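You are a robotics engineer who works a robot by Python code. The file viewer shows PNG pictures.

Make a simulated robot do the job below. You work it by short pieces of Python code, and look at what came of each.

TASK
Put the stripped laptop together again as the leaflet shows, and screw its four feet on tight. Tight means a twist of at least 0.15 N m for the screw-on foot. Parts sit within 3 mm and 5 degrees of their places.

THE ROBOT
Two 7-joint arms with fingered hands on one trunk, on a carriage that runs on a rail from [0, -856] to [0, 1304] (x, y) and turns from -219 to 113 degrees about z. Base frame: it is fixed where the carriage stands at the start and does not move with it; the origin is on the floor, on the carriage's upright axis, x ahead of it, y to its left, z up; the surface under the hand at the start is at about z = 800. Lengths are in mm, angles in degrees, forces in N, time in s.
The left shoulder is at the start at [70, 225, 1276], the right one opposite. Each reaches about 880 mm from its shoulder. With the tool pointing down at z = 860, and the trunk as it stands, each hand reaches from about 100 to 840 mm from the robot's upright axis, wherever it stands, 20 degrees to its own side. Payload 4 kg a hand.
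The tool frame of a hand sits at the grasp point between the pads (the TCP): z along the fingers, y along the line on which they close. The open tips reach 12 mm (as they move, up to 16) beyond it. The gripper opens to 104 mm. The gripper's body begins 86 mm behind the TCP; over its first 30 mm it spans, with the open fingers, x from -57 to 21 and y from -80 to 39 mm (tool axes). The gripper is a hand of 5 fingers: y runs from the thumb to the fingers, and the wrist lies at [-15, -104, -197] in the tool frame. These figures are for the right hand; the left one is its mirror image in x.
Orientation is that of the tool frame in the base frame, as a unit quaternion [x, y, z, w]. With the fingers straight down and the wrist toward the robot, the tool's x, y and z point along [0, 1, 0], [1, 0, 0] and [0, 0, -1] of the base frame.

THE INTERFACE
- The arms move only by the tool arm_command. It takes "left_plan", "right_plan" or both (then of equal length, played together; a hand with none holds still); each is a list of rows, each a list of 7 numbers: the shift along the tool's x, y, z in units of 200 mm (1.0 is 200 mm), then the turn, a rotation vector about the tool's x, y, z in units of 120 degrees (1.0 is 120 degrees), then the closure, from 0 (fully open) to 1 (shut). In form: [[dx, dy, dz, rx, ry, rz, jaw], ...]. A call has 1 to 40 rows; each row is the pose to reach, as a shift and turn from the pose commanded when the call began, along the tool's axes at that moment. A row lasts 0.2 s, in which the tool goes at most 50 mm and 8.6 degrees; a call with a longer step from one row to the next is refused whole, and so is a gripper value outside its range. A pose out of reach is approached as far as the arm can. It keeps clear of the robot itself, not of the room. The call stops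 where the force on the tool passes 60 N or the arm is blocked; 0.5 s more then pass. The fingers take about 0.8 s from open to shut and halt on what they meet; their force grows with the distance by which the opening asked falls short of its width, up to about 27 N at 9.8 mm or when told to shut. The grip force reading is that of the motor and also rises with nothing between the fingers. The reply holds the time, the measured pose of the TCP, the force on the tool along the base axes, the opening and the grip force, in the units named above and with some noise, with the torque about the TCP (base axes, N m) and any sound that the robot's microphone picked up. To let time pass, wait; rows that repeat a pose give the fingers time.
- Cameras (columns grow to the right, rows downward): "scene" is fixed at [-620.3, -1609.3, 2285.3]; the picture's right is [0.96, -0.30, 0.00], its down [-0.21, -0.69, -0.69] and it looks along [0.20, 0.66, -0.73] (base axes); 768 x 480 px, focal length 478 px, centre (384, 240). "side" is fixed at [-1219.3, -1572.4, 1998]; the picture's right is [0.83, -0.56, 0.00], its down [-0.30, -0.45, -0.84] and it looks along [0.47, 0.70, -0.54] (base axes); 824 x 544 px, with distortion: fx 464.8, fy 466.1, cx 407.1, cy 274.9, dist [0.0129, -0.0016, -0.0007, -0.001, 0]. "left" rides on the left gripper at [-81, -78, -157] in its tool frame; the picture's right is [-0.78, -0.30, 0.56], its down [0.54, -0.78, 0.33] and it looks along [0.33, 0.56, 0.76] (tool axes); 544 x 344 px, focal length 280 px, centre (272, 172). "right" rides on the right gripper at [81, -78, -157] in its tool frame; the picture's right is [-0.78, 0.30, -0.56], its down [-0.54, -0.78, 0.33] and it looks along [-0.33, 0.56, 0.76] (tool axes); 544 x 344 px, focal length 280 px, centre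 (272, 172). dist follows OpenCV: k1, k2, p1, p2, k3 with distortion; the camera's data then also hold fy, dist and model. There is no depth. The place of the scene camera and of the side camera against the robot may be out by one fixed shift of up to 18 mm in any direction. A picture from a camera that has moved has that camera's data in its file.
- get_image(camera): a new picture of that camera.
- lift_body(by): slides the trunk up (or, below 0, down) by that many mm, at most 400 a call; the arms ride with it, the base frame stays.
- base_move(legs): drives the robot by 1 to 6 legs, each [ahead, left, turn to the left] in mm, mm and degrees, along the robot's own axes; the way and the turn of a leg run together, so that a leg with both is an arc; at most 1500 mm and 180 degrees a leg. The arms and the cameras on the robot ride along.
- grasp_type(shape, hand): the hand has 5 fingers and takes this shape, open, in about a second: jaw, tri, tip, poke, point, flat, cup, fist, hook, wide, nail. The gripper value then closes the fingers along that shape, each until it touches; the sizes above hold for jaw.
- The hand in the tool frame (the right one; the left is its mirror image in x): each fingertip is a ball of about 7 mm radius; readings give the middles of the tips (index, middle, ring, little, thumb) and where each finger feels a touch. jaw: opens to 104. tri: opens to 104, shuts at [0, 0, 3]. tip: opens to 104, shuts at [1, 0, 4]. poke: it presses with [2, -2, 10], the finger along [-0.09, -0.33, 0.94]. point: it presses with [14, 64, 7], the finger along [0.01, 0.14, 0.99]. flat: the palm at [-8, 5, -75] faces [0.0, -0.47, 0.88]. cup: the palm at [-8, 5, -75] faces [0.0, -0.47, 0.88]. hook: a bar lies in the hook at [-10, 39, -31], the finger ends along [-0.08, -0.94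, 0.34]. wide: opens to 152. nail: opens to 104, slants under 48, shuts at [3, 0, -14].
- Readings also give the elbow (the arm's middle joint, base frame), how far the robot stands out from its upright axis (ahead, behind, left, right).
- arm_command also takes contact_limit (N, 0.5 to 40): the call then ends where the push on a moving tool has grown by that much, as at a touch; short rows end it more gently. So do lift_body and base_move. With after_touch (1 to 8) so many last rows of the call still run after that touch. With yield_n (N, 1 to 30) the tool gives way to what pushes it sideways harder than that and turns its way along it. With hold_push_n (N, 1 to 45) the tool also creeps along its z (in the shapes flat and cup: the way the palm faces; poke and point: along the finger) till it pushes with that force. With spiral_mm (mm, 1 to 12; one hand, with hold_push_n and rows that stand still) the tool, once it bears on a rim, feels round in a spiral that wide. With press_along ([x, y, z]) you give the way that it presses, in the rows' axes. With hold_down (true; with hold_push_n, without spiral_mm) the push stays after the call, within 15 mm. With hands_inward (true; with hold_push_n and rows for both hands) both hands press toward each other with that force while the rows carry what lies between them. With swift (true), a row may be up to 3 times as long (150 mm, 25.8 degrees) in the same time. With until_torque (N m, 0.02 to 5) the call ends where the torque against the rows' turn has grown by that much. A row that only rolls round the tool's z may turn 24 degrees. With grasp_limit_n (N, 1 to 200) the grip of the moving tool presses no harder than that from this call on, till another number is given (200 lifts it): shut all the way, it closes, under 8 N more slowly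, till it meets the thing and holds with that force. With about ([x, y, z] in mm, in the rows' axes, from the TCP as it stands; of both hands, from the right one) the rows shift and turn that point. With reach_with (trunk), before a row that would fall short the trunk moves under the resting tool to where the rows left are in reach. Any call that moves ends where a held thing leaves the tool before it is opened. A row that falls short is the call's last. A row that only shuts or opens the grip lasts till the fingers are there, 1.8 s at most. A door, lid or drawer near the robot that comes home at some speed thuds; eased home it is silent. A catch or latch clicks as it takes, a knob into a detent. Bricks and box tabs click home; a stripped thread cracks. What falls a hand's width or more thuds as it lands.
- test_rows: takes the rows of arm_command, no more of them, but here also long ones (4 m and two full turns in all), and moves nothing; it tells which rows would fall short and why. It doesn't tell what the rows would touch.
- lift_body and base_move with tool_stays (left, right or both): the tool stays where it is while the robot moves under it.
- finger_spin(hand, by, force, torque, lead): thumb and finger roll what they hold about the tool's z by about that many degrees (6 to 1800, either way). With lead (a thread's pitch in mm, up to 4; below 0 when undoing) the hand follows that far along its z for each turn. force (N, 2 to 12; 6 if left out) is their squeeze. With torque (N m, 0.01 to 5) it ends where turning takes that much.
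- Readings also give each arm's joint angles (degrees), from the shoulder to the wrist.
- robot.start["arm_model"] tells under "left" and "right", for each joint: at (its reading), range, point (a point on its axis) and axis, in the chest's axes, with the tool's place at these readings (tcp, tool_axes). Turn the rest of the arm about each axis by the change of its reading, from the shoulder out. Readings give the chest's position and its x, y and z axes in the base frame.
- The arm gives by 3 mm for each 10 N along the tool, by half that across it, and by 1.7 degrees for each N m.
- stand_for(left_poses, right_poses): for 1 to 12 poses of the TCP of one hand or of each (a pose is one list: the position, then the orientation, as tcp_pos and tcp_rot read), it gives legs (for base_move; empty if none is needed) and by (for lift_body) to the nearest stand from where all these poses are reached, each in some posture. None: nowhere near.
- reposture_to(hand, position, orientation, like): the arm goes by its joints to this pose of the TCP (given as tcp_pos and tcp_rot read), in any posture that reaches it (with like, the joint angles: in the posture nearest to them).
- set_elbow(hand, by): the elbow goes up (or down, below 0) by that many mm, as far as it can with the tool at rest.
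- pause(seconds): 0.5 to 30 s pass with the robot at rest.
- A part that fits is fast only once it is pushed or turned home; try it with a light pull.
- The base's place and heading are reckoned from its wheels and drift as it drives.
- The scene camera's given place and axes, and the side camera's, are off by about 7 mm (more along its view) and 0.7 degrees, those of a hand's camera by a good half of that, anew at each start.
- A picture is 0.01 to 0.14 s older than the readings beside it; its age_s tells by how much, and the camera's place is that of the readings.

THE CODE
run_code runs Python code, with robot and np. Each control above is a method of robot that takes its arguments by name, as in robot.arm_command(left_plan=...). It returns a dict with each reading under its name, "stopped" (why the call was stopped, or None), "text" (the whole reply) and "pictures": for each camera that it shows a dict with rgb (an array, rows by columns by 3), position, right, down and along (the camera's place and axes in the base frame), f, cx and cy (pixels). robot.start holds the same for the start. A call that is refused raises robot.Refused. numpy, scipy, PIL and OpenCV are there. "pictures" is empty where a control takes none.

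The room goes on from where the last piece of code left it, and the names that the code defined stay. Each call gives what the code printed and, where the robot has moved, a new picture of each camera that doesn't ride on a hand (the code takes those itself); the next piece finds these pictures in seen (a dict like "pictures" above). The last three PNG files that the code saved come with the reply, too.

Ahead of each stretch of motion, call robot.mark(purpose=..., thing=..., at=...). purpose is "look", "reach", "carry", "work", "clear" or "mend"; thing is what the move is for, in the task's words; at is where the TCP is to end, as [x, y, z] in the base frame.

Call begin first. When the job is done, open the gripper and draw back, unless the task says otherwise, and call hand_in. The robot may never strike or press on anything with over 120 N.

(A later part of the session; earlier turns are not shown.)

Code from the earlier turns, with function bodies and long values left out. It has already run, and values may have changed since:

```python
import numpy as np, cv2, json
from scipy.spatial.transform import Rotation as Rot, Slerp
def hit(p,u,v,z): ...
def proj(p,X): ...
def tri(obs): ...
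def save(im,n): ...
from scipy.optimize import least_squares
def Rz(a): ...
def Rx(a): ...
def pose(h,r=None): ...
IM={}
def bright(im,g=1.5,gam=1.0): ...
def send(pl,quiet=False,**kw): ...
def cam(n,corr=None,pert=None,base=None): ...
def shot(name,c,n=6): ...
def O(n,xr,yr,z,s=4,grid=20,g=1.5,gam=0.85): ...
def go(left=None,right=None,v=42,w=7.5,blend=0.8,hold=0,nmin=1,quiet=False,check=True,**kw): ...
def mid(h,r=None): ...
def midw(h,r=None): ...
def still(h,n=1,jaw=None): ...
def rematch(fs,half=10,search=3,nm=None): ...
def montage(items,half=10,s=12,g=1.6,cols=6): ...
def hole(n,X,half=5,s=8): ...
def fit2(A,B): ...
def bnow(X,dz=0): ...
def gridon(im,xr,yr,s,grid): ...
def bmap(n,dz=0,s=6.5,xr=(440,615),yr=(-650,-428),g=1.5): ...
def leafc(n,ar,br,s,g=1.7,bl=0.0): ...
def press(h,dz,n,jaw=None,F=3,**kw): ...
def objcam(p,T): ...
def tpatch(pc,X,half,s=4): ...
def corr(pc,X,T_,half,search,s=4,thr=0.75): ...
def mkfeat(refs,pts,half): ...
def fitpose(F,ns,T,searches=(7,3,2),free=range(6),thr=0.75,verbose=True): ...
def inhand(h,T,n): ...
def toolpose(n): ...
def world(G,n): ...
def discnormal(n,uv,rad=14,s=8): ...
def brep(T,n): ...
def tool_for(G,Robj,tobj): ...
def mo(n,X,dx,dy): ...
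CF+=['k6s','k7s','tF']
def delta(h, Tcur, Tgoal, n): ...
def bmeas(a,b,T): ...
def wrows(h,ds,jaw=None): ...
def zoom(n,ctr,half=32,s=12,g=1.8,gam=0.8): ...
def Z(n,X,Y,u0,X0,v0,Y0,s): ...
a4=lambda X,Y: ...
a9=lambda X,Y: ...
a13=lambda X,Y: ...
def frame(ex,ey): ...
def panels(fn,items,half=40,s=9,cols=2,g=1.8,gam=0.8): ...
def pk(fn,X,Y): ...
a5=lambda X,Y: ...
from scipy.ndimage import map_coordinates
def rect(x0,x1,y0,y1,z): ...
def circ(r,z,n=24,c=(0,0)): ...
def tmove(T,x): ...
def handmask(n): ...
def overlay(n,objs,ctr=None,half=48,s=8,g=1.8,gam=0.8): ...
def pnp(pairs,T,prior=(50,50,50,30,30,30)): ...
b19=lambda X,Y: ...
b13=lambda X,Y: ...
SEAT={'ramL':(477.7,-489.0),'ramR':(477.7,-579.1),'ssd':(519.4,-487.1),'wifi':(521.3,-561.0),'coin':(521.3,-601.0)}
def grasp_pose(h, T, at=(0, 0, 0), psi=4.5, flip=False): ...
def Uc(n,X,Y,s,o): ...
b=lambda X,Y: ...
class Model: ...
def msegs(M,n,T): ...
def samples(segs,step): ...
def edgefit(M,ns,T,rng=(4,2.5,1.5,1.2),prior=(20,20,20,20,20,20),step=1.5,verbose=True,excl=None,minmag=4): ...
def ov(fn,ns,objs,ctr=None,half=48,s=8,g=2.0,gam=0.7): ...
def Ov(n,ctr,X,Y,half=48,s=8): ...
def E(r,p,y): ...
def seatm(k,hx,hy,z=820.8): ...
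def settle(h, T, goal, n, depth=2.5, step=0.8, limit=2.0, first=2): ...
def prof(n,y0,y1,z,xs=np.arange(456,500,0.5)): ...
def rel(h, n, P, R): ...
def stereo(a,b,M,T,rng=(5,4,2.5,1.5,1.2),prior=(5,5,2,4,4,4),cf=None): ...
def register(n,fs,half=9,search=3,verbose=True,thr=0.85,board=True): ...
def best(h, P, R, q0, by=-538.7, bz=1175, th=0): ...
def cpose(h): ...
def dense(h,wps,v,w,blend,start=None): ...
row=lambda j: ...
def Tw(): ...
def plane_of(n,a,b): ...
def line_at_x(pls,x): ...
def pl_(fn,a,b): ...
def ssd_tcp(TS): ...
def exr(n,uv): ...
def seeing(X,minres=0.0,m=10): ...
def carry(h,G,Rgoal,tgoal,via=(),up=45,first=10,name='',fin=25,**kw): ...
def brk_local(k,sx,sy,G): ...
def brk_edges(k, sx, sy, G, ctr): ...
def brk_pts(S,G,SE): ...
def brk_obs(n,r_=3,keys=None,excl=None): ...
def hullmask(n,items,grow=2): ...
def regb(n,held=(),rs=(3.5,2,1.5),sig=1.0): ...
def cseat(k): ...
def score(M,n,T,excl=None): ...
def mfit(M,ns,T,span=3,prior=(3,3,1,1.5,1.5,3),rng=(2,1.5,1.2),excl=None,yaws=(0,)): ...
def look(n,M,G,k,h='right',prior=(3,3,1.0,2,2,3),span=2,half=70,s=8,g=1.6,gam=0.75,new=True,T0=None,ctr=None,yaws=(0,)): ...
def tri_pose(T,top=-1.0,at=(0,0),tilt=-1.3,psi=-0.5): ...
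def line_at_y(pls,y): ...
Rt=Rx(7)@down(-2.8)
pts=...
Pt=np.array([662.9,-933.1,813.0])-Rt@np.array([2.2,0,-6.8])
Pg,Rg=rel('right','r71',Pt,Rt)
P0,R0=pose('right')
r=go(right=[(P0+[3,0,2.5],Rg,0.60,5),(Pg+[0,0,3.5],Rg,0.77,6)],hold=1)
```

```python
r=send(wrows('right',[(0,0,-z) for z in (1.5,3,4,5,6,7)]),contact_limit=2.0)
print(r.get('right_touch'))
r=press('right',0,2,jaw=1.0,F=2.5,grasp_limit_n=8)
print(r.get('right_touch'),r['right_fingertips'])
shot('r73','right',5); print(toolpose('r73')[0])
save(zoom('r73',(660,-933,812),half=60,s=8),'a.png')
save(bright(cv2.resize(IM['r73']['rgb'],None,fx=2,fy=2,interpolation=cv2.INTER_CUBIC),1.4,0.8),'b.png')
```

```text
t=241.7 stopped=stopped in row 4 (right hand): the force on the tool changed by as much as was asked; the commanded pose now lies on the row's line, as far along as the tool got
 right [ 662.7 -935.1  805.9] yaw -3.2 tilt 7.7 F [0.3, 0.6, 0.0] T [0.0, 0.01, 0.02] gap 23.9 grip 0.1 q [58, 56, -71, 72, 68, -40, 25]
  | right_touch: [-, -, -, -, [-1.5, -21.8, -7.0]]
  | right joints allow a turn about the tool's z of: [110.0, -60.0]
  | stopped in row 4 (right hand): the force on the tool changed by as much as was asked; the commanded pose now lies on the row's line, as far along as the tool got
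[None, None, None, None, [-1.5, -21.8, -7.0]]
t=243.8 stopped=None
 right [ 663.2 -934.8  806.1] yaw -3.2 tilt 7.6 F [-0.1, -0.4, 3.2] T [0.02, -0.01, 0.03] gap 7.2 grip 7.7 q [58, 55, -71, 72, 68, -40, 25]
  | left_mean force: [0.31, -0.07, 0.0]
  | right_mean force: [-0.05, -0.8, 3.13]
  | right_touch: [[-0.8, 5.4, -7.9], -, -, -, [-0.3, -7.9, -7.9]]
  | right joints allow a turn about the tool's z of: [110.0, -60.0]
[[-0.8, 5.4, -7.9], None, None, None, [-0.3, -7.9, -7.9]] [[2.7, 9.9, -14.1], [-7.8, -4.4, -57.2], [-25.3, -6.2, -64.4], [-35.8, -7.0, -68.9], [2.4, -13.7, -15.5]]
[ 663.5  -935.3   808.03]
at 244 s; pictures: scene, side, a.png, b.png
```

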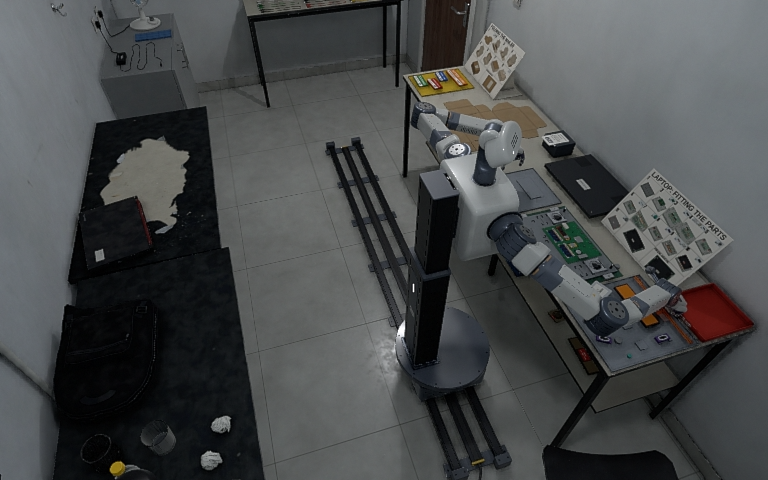

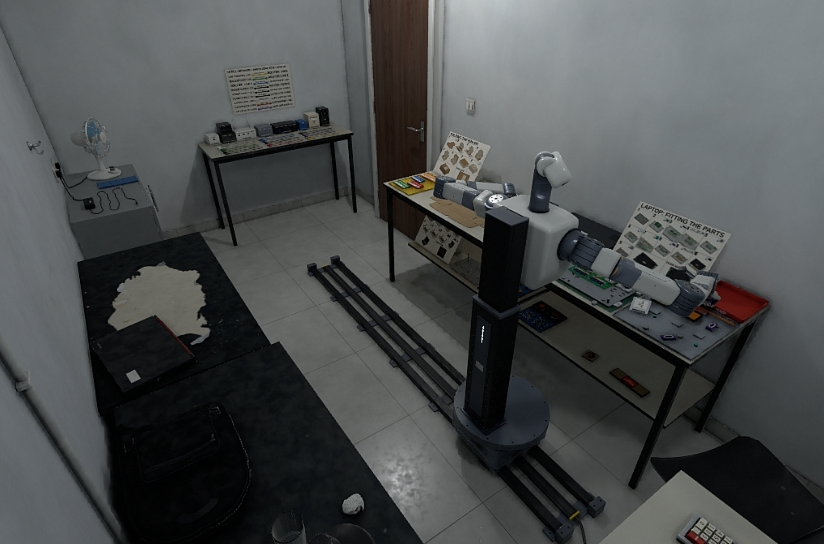

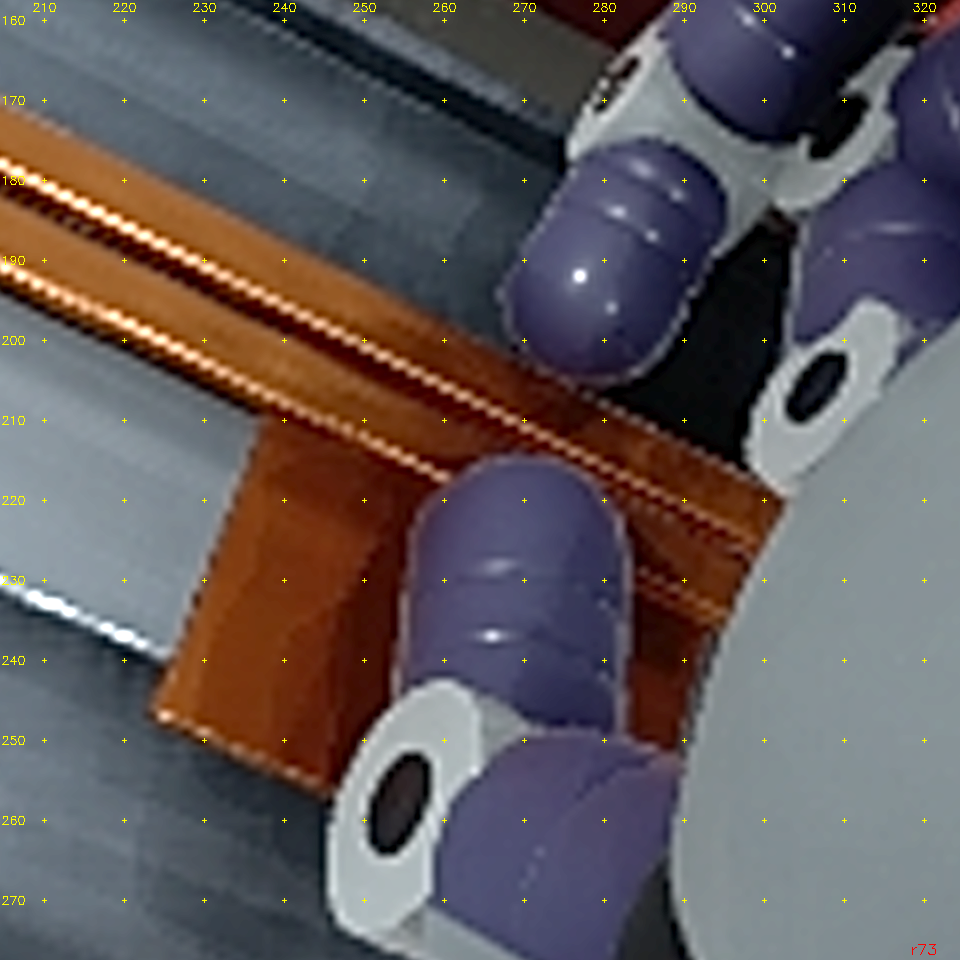

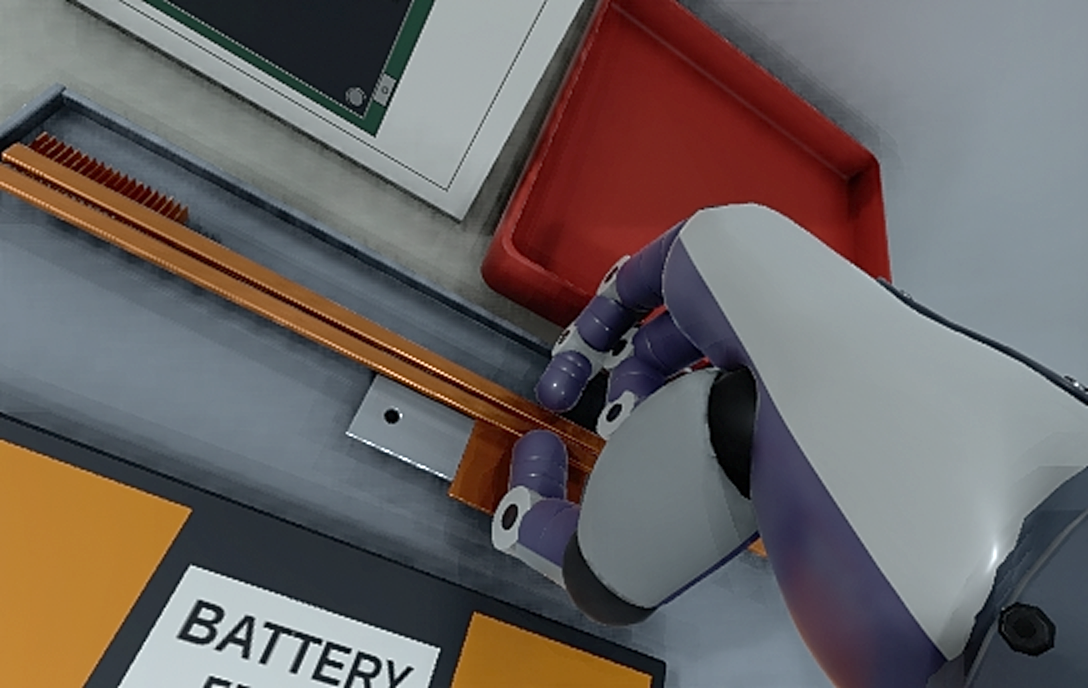

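```python
robot.mark(purpose='carry',thing='heat pipe',at=[577.5,-538.5,830])
r=send(wrows('right',[(0,0,z) for z in (3,7,11,11)]))
print(r.get('right_touch'),r['right_fingertips'])
shot('r74','right',5); print(toolpose('r74')[0])
save(bright(cv2.resize(IM['r74']['rgb'],None,fx=2,fy=2,interpolation=cv2.INTER_CUBIC),1.4,0.8),'b.png')
```

```text
t=244.8 stopped=None
 right [ 663.2 -933.7  815.6] yaw -3.2 tilt 7.7 F [-0.7, 0.2, 0.2] T [-0.01, 0.0, -0.03] gap 6.8 grip 8.7 q [59, 56, -71, 73, 68, -42, 26]
  | right_touch: [[-0.2, 4.1, -8.0], -, -, -, [-0.4, -8.2, -7.5]]
  | right joints allow a turn about the tool's z of: [120.0, -60.0]
[[-0.2, 4.1, -8.0], None, None, None, [-0.4, -8.2, -7.5]] [[2.7, 9.9, -14.1], [-7.3, -1.9, -57.9], [-24.3, -4.7, -65.2], [-37.5, -6.4, -70.7], [2.4, -13.7, -15.5]]
[ 661.79 -934.66  816.85]
at 245 s; pictures: scene, side, b.png
```

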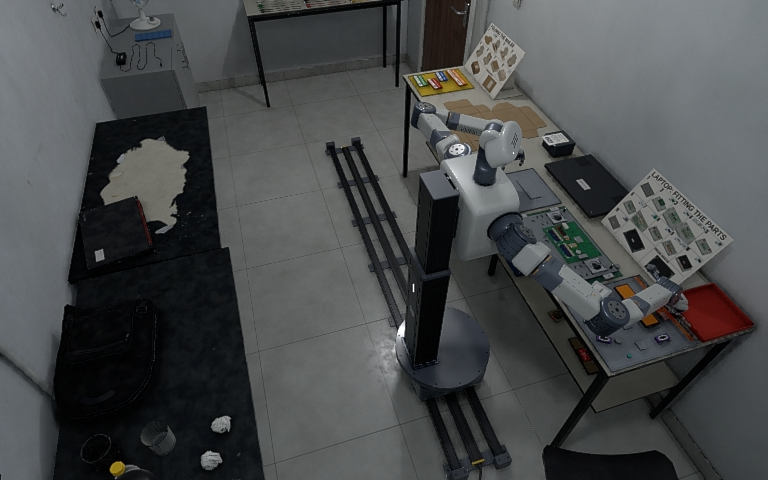

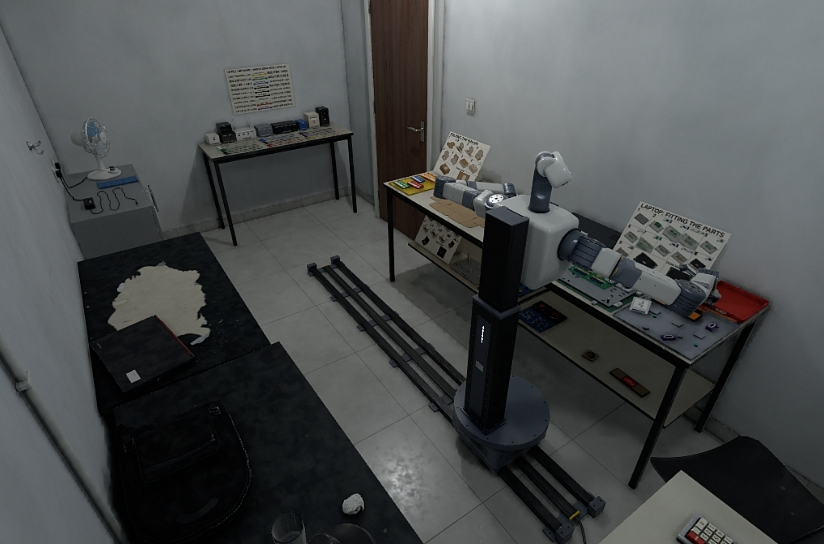

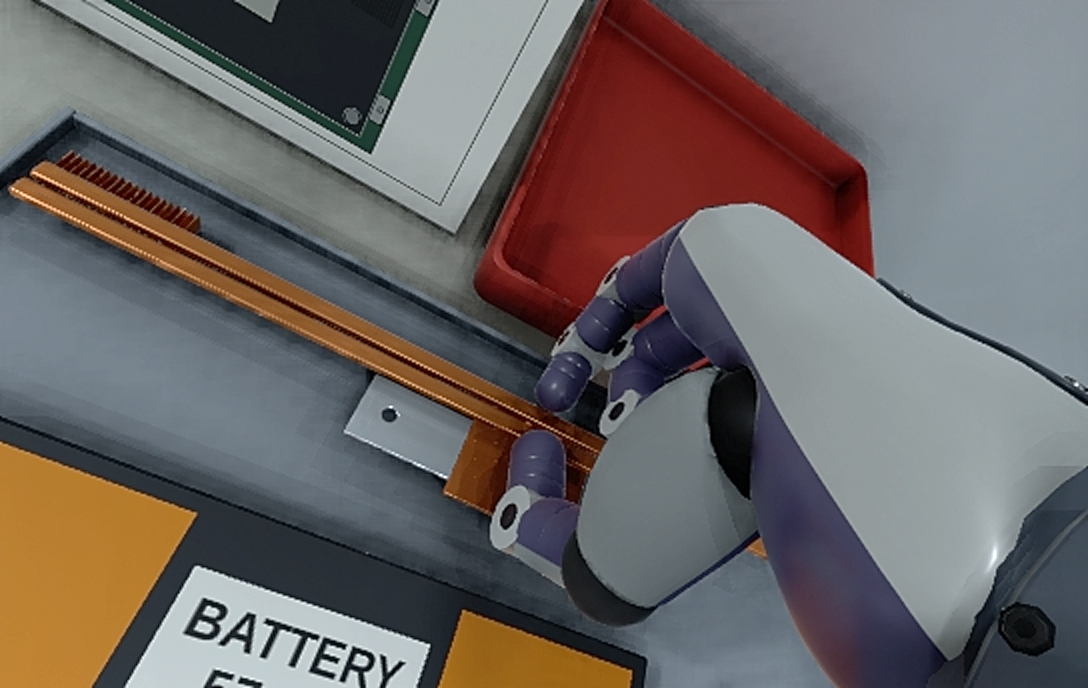

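```python
panels('a',[('r71',(663,-783,816)),('r45',(663,-783,816)),('r61',(663,-783,816)),('r40',(663,-783,816)),('r58',(663,-783,816)),('r74',(663,-783,822))],half=24,s=9,cols=3,g=1.5)
save(np.vstack([O('r71',(625,685),(-960,-770),816,s=7,grid=10),O('r71',(625,685),(-960,-770),812.9,s=7,grid=10)]),'b.png')
```

```text
at 245 s; pictures: a.png, b.png
```

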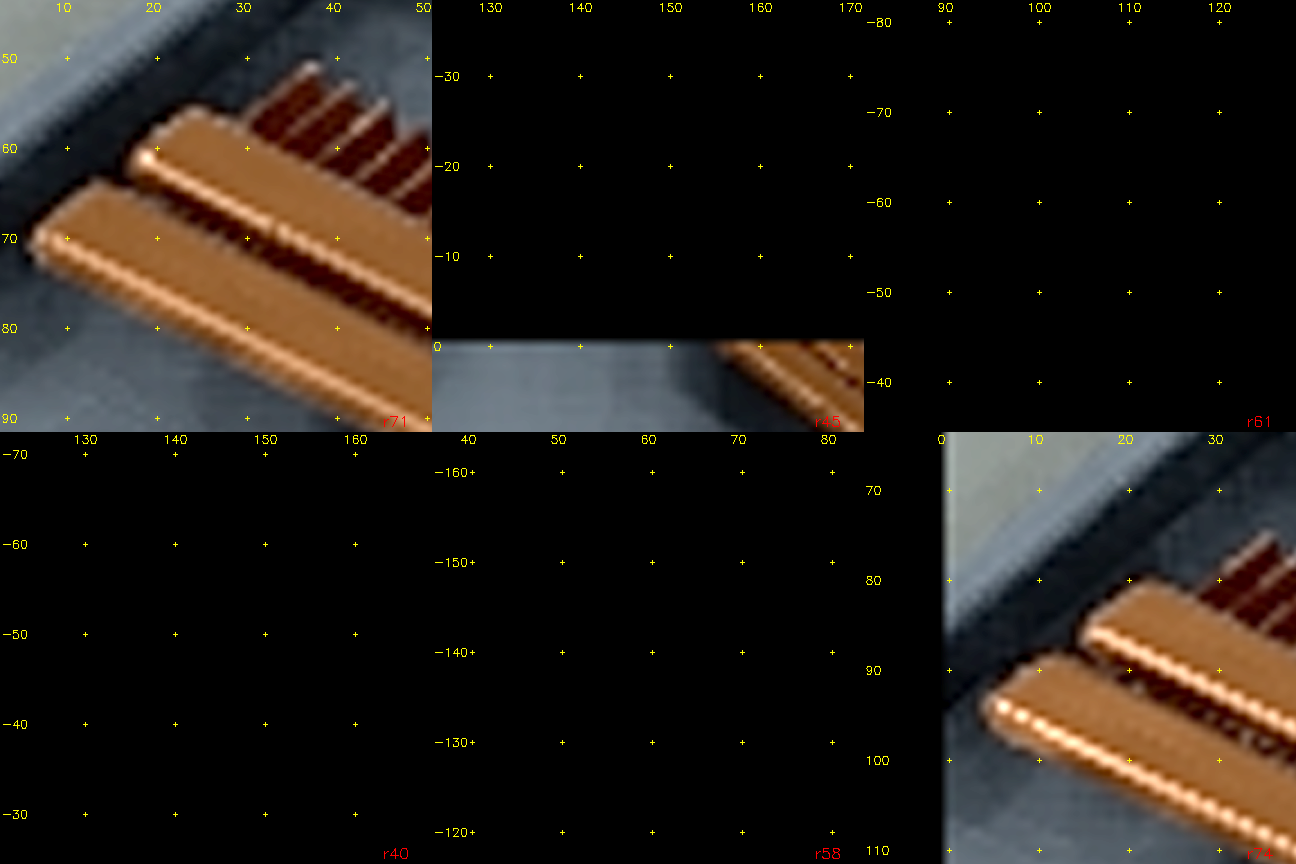

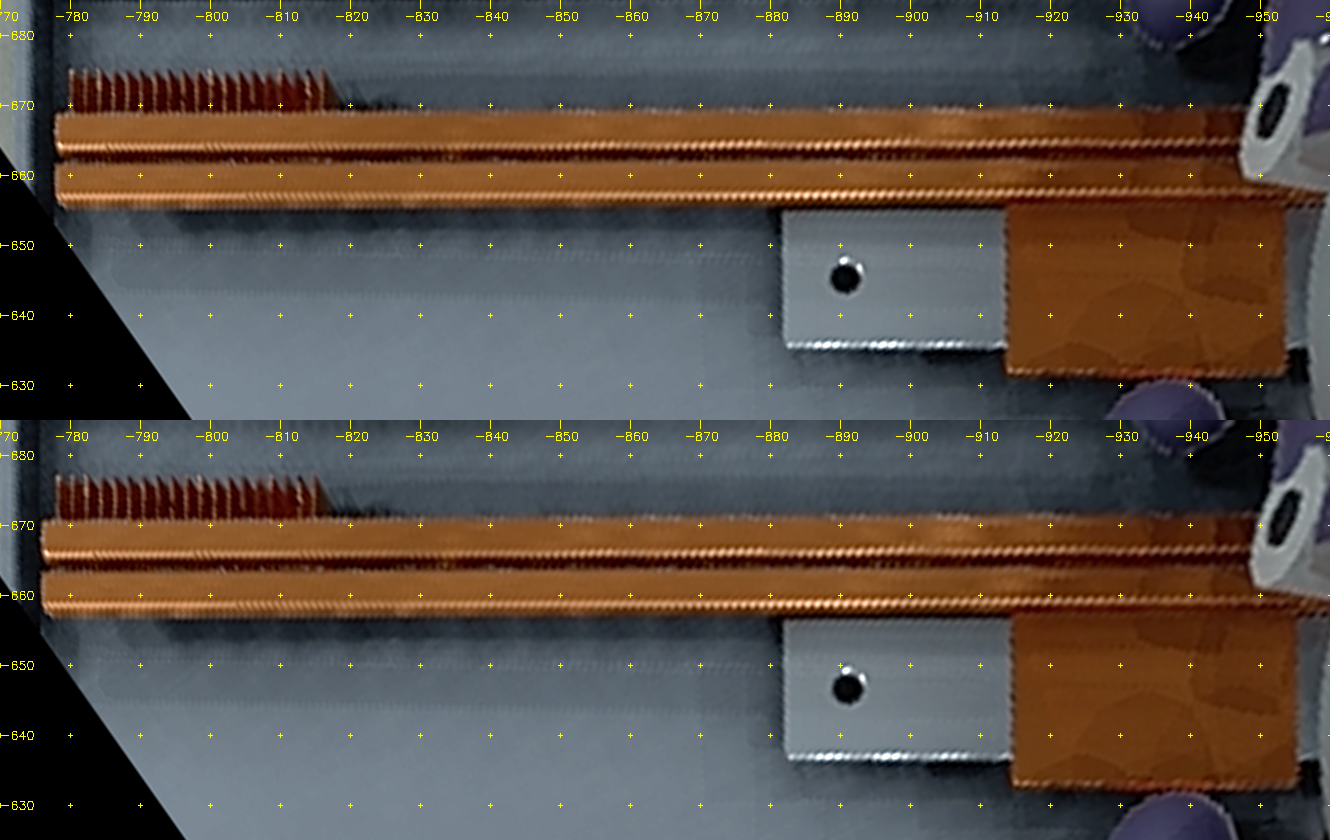

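```python
c=cam('r71'); o=np.array([645.4,-933.6,816.0])
def m_(x,y,dz): 
    u,v=proj(c,np.array([x,y,816.])); return hit(c,u,v,816+dz)-o
print('far edge',m_(668.9,-790,2.6),m_(669.6,-900,2.6)); print('near sil',m_(655.4,-790,0.6),m_(655.7,-875,0.6)); print('gap near',m_(662.1,-790,2.6),m_(662.5,-900,2.6)); print('end',m_(659,-778,2.4),m_(666,-778,2.4))
def circ(cx,cy,z,r,n=10): return [((cx+r*np.cos(a),cy+r*np.sin(a),z),(cx+r*np.cos(a+2*np.pi/n),cy+r*np.sin(a+2*np.pi/n),z)) for a in np.arange(n)*2*np.pi/n]
HPL=[((-9.5,51.7,0),(9,51.7,0)),((-10.2,51.5,-0.3),(-10.2,21,-0.3)),((-9,20,0),(9,20,0)),((-14.2,19.5,-0.3),(-14.2,8,-0.3)),
     ((22.6,114,2.6),(22.6,10,2.6)),((22.6,153,2.6),(22.6,116,2.6)),((10.0,153,0.6),(10.0,22,0.6)),((15.6,153,2.6),(15.6,12,2.6)),((10.8,154.2,2.4),(15,154.2,2.4)),((17.5,154.2,2.4),(22,154.2,2.4))]+circ(0,42.9,0,2.15)
HP=Model(lines=HPL)
T71=edgefit(HP,['r71'],(Rz(0.25),o),rng=(2,1.5,1.2),prior=(3,3,1,1,1,2))
G71=None
T73=edgefit(HP,['r73'],T71,rng=(3,2,1.5,1.2),prior=(3,3,2,2,2,2))
G73=inhand('right',T73,'r73')
T74=mfit(HP,['r74'],world(G73,'r74'),span=2,prior=(3,3,2,4,4,3),yaws=(-2,-1,0,1))
ov('a',['r74'],[(HP,T74)],ctr=(135,170),half=135,s=4,g=1.4)
ov('b',['r73'],[(HP,T73)],ctr=(135,170),half=135,s=4,g=1.4)
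```

```text
far edge [ 21.94 142.17   2.6 ] [22.63 34.06  2.6 ]
near sil [  9.69 143.27   0.6 ] [ 9.99 58.61  0.6 ]
gap near [ 15.26 142.17   2.6 ] [15.65 34.06  2.6 ]
end [ 12.32 154.09   2.4 ] [ 19.21 154.09   2.4 ]
edgefit [('r71', 311)] med 0.18 t [ 645.88 -933.53  815.65] rpy [0.16 0.57 0.41]
edgefit [('r73', 302)] med 0.21 t [ 645.68 -933.02  815.33] rpy [ 0.54  1.62 -0.28]
mfit [np.float32(7.74), np.float32(7.74), np.float32(7.68), np.float32(7.67)] t [ 644.03 -931.64  824.9 ] rpy [-0.9  -2.72 -0.98]
at 245 s; pictures: a.png, b.png
```

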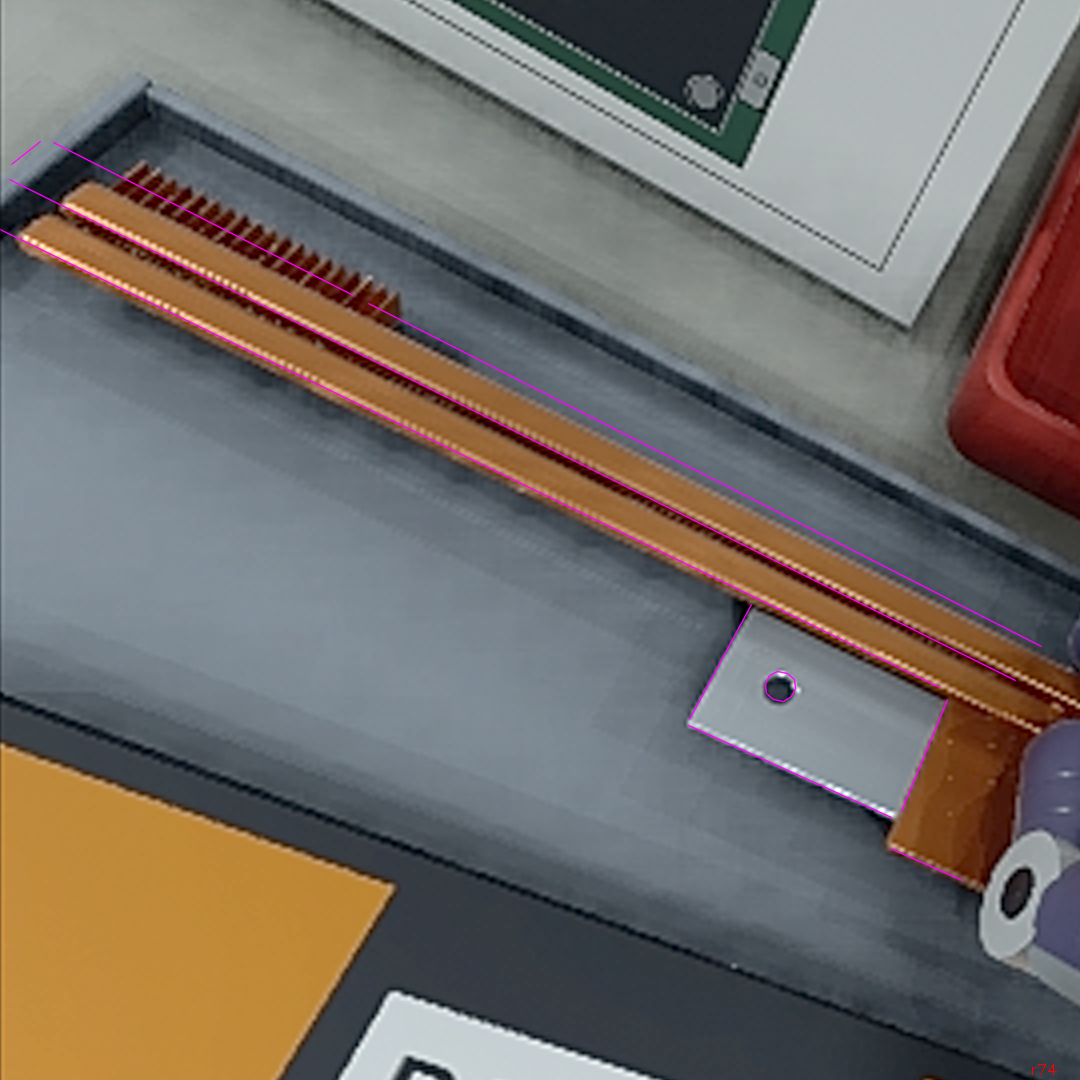

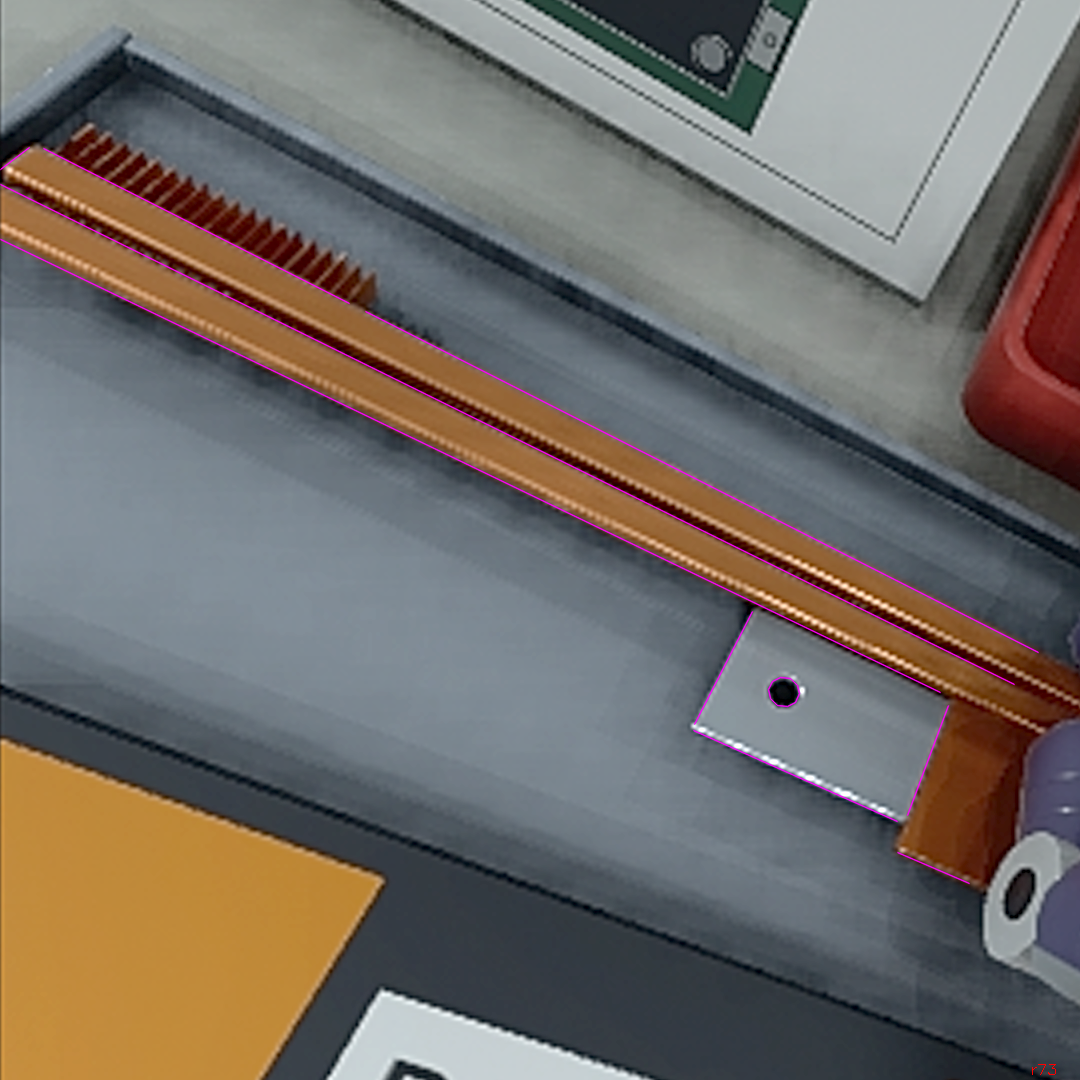

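```python
def hpfit(n,Ta,rolls=np.arange(-10,6.1,1),yaws=np.arange(-3,3.1,1),piv=np.array([16.3,0,1.])):
    C=[]
    p=Ta[0]@piv+Ta[1]
    for a in rolls:
        for b in yaws:
            for dx in (-1,0,1):
              for dy in (-1.5,0,1.5):
                R=Rz(b)@Rx(a)@Ta[0]; Tc=(R,p+[dx,dy,0]-R@piv); C.append((score(HP,n,Tc),Tc))
    C.sort(key=lambda a:-a[0]); out=[]
    for _,Tc in C[:12]:
        Tf=edgefit(HP,[n],Tc,rng=(2.5,2,1.5,1.2),prior=(3,3,2,4,4,3),verbose=False); out.append((score(HP,n,Tf),Tf))
    out.sort(key=lambda a:-a[0]); T=out[0][1]
    print([round(float(o[0]),2) for o in out[:5]],T[1],Rot.from_matrix(T[0]).as_euler('xyz',degrees=True)); return T
T74=hpfit('r74',world(G73,'r74'))
ov('a',['r74'],[(HP,T74)],ctr=(135,170),half=135,s=4,g=1.4)
print(score(HP,'r73',T73)); print(inhand('right',T74,'r74')[1],G73[1])
```

```text
[7.76, 7.74, 7.68, 7.68, 7.67] [ 644.03 -931.64  824.92] [-0.93 -2.91 -0.98]
7.350527
[  3.11 -17.94  -7.62] [  2.27 -17.94  -7.  ]
at 245 s; pictures: a.png
```

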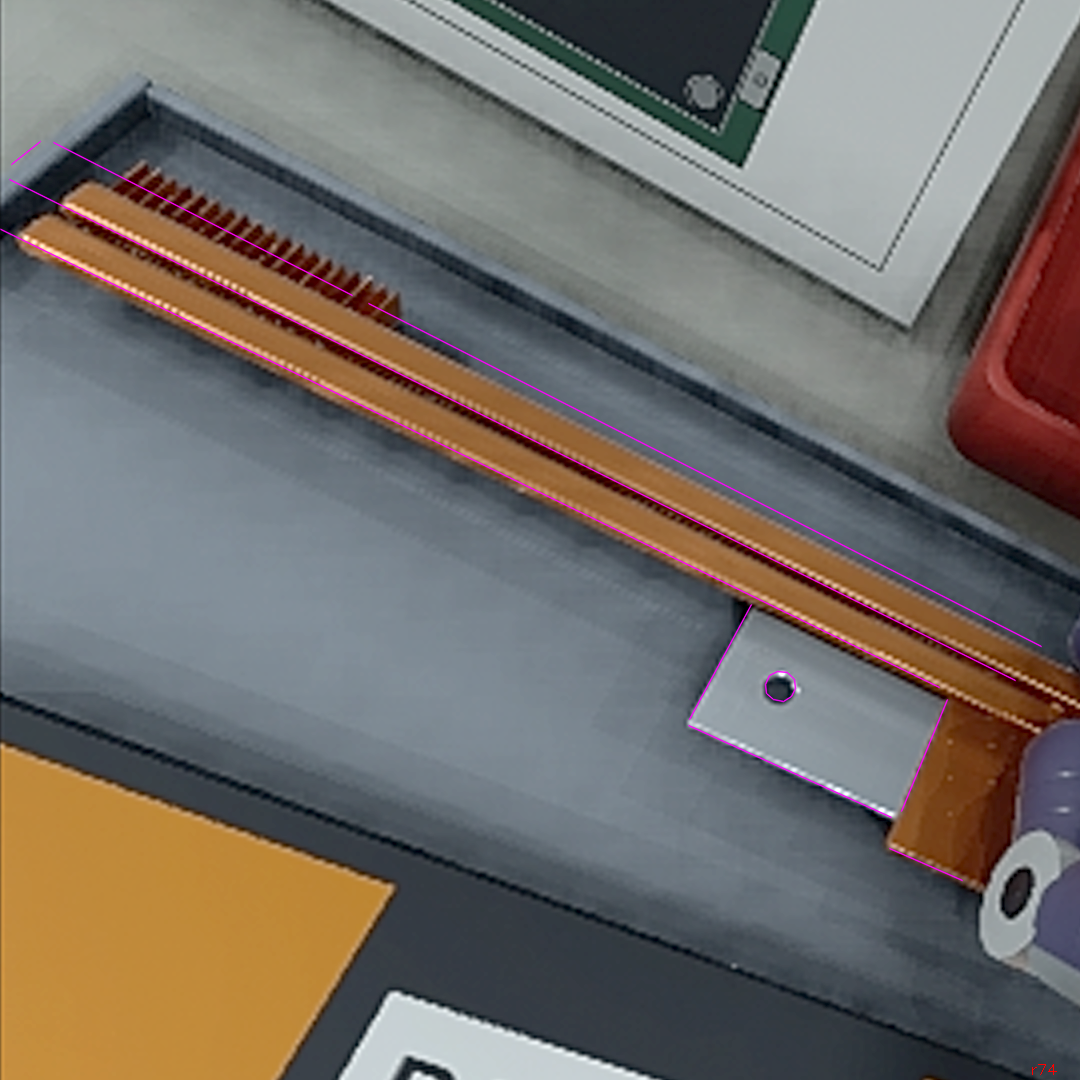

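```python
from scipy.ndimage import gaussian_filter
def copper(n,sig):
    im=IM[n]['rgb'].astype(np.float32); f=(im[...,0]-im[...,2])/(im.sum(-1)+40); g=np.clip((f-0.04)/0.2,0,1)*np.clip((im[...,0]-40)/60,0,1)
    return gaussian_filter(g,sig)
def grid(x0,x1,y0,y1,z,s=1.0): 
    X,Y=np.meshgrid(np.arange(x0,x1,s),np.arange(y0,y1,s)); return np.c_[X.ravel(),Y.ravel(),np.full(X.size,z)]
HPG=np.vstack([grid(6,26,56,112,2.2),grid(6,22,112,159,2.2),grid(12,26,12,56,2.2),grid(-18,8,10,25,0)])
def cfit(n,T0,sigs=(5,3,1.5,0.8),prior=np.array([4,4,2,6,4,4.])):
    T=T0; tot=np.zeros(6)
    for sg in sigs:
        f0=copper('r71',sg); uv=proj(cam('r71'),HPG@T71[0].T+T71[1]); ref=map_coordinates(f0,[uv[:,1],uv[:,0]],order=1,mode='nearest'); f=copper(n,sg); c=cam(n)
        def res(x):
            R,t=tmove(T0,x); uv=proj(c,HPG@R.T+t); ok=(uv[:,0]>0)&(uv[:,0]<543); e=(map_coordinates(f,[uv[:,1],uv[:,0]],order=1,mode='nearest')-ref)*ok
            return np.r_[e*2,x/prior]
        tot=least_squares(res,tot,diff_step=None,x_scale=1.0).x
    return tmove(T0,tot)
def hpfit(n,T0):
    T=cfit(n,T0); print('colour',T[1],Rot.from_matrix(T[0]).as_euler('xyz',degrees=True))
    return edgefit(HP,[n],T,rng=(1.3,1.2),prior=(2,2,1.5,2,3,2))
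T74=hpfit('r74',world(G73,'r74'))
ov('a',['r74'],[(HP,T74)],ctr=(135,170),half=135,s=4,g=1.4)
print(inhand('right',T74,'r74')[1],G73[1])
```

```text
colour [ 643.98 -932.47  823.96] [-0.2   1.91 -0.38]
edgefit [('r74', 314)] med 0.22 t [ 644.16 -931.85  823.37] rpy [-3.52  0.49 -1.97]
[  2.71 -17.8   -6.11] [  2.27 -17.94  -7.  ]
at 245 s; pictures: a.png
```

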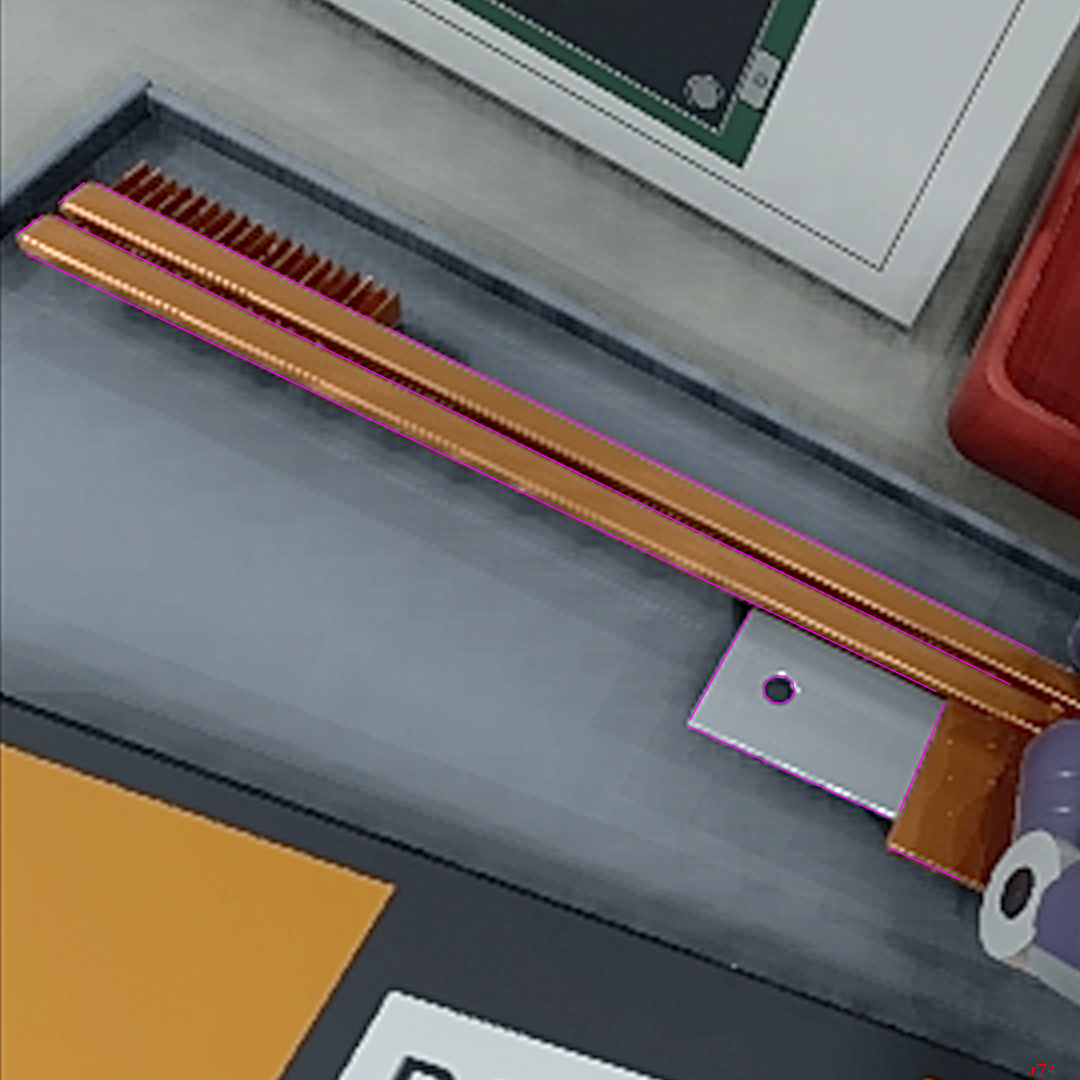

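```python
G74=inhand('right',T74,'r74')
r=send(wrows('right',[(0,0,z) for z in (5,11,15,15)]))
print(r.get('right_touch'))
shot('r75','right',5); print(toolpose('r75')[0])
def hpfit(n,T0,rolls=(0,-2,-4,-6,2)):
    out=[]
    for a in rolls:
        piv=np.array([16.3,0,1.]); R=Rx(a)@T0[0]; Tc=(R,T0[0]@piv+T0[1]-R@piv)
        T=cfit(n,Tc,sigs=(4,2,1)); T=edgefit(HP,[n],T,rng=(1.5,1.3,1.2),prior=(2,2,1.5,3,3,2),verbose=False)
        f0=copper('r71',1); uv=proj(cam('r71'),HPG@T71[0].T+T71[1]); ref=map_coordinates(f0,[uv[:,1],uv[:,0]],order=1,mode='nearest'); uv=proj(cam(n),HPG@T[0].T+T[1]); ok=uv[:,0]>0
        e=np.sqrt(np.mean((map_coordinates(copper(n,1),[uv[:,1],uv[:,0]],order=1,mode='nearest')-ref)[ok]**2)); out.append((e,T))
    out.sort(key=lambda a:a[0]); T=out[0][1]; print([round(float(o[0]),3) for o in out],T[1],Rot.from_matrix(T[0]).as_euler('xyz',degrees=True)); return T
T75=hpfit('r75',world(G74,'r75'))
ov('a',['r75'],[(HP,T75)],ctr=(135,170),half=135,s=4,g=1.4)
print(inhand('right',T75,'r75')[1],G74[1])
```

```text
t=245.7 stopped=None
 right [ 662.7 -934.2  831.1] yaw -3.2 tilt 7.5 F [0.7, -0.6, -0.8] T [0.02, 0.02, 0.03] gap 6.8 grip 8.4 q [60, 57, -70, 74, 68, -43, 26]
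  | right_touch: [[-0.6, 5.3, -7.8], -, -, -, [-0.9, -7.3, -7.3]]
  | right joints allow a turn about the tool's z of: [120.0, -70.0]
[[-0.6, 5.3, -7.8], None, None, None, [-0.9, -7.3, -7.3]]
[ 662.19 -934.36  832.16]
[0.1, 0.1, 0.1, 0.1, 0.126] [ 644.36 -931.51  839.05] [-4.01  0.95 -2.16]
[  2.77 -18.    -6.45] [  2.71 -17.8   -6.11]
at 246 s; pictures: scene, side, a.png
```

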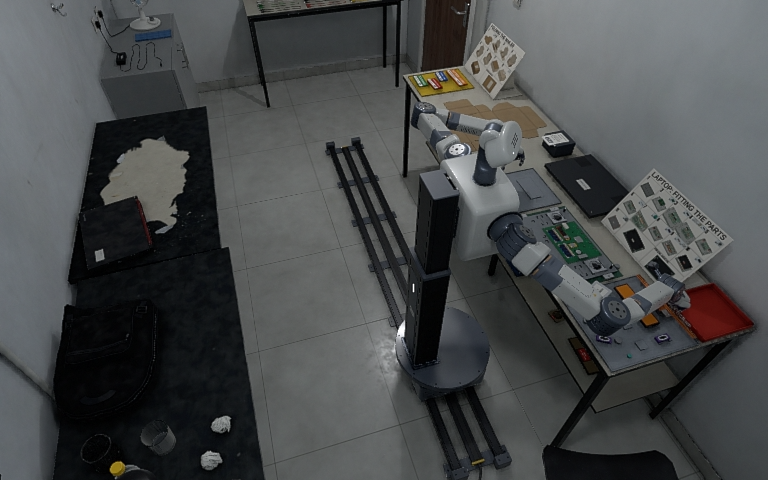

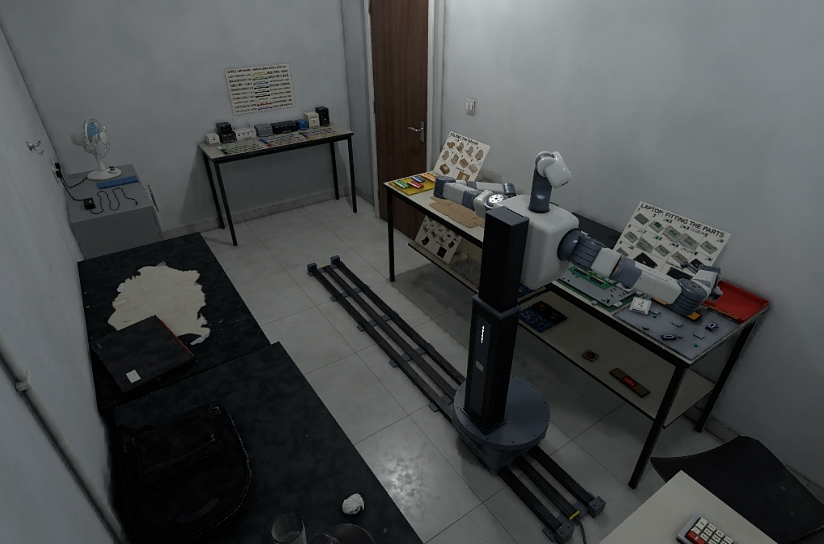

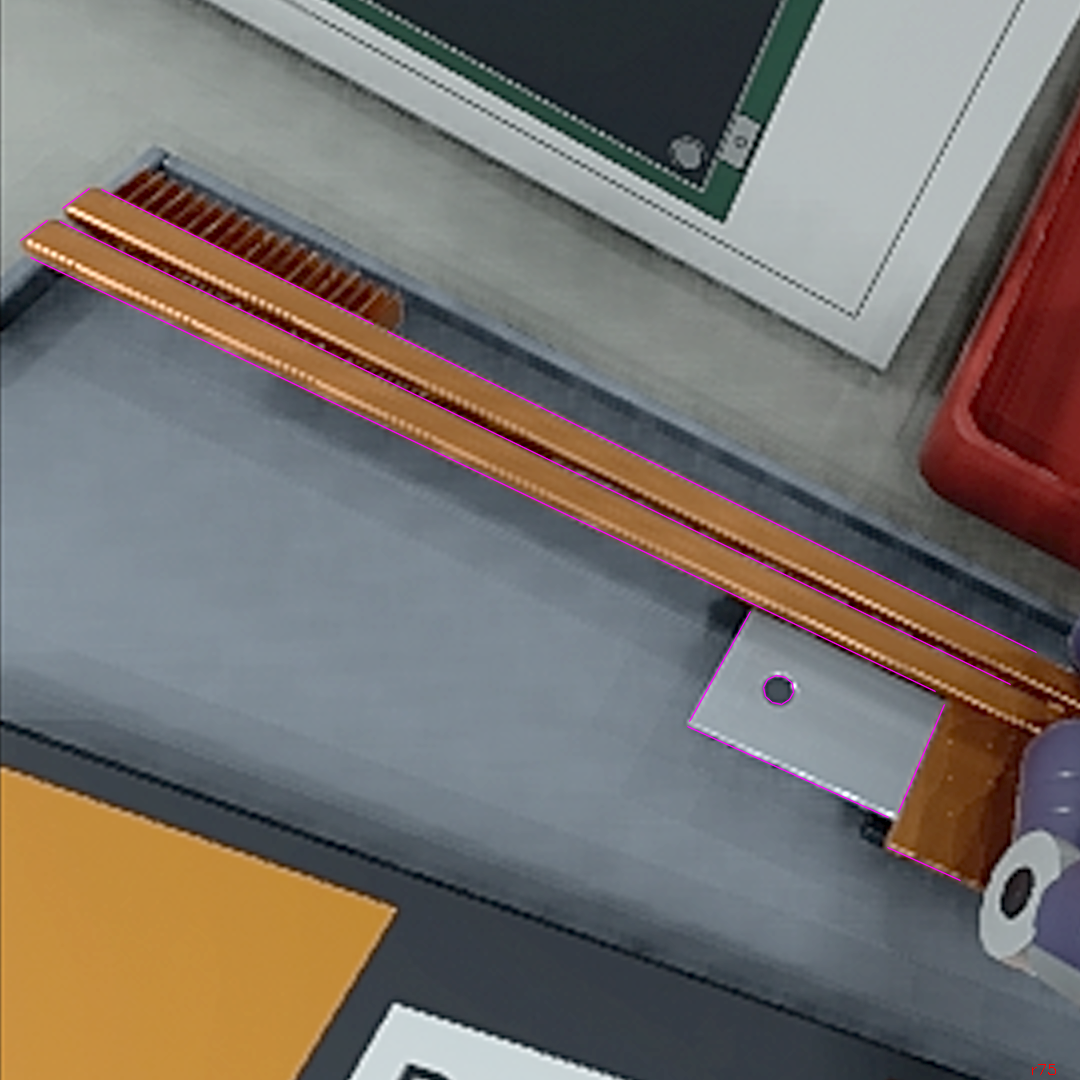

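```python
G=inhand('right',T75,'r75')
SEAT['hp']=np.array([561.6,-538.45])
r=carry('right',G,Rz(0.05),[561.6,-538.45,838.5],via=[(600,-700,885)],up=35,first=8,name='heat pipe',fin=25,v=36)
print(r.get('right_touch'))
shot('r76','right',6); register('r76',CF,thr=0.8)
T76=hpfit('r76',world(G,'r76'))
ov('a',['r76'],[(HP,T76)],ctr=(135,170),half=135,s=4,g=1.4)
save(bright(cv2.resize(IM['r76']['rgb'],None,fx=2,fy=2,interpolation=cv2.INTER_CUBIC),1.4,0.8),'b.png')
print(inhand('right',T76,'r76')[1],G[1])
```

```text
t=249.5 stopped=None
 right [ 579.3 -539.2  832.4] yaw -0.6 tilt 11.1 F [0.4, 0.7, -0.3] T [-0.03, 0.01, 0.03] gap 6.7 grip 7.9 q [59, 24, -78, 98, 28, -71, 79]
  | right_touch: [[-0.8, 4.9, -6.7], -, -, -, [-1.0, -8.2, -7.0]]
  | right joints allow a turn about the tool's z of: [130.0, -50.0]
[[-0.8, 4.9, -6.7], None, None, None, [-1.0, -8.2, -7.0]]
reg r76 shift [ 0.88 -1.17  0.33] n 2 inl 2 med 0.09
[0.175, 0.175, 0.175, 0.181, 0.49] [ 560.93 -540.38  838.31] [-3.36 -0.94  4.46]
[  0.94 -18.25  -6.09] [  2.77 -18.    -6.45]
at 250 s; pictures: scene, side, a.png, b.png
```

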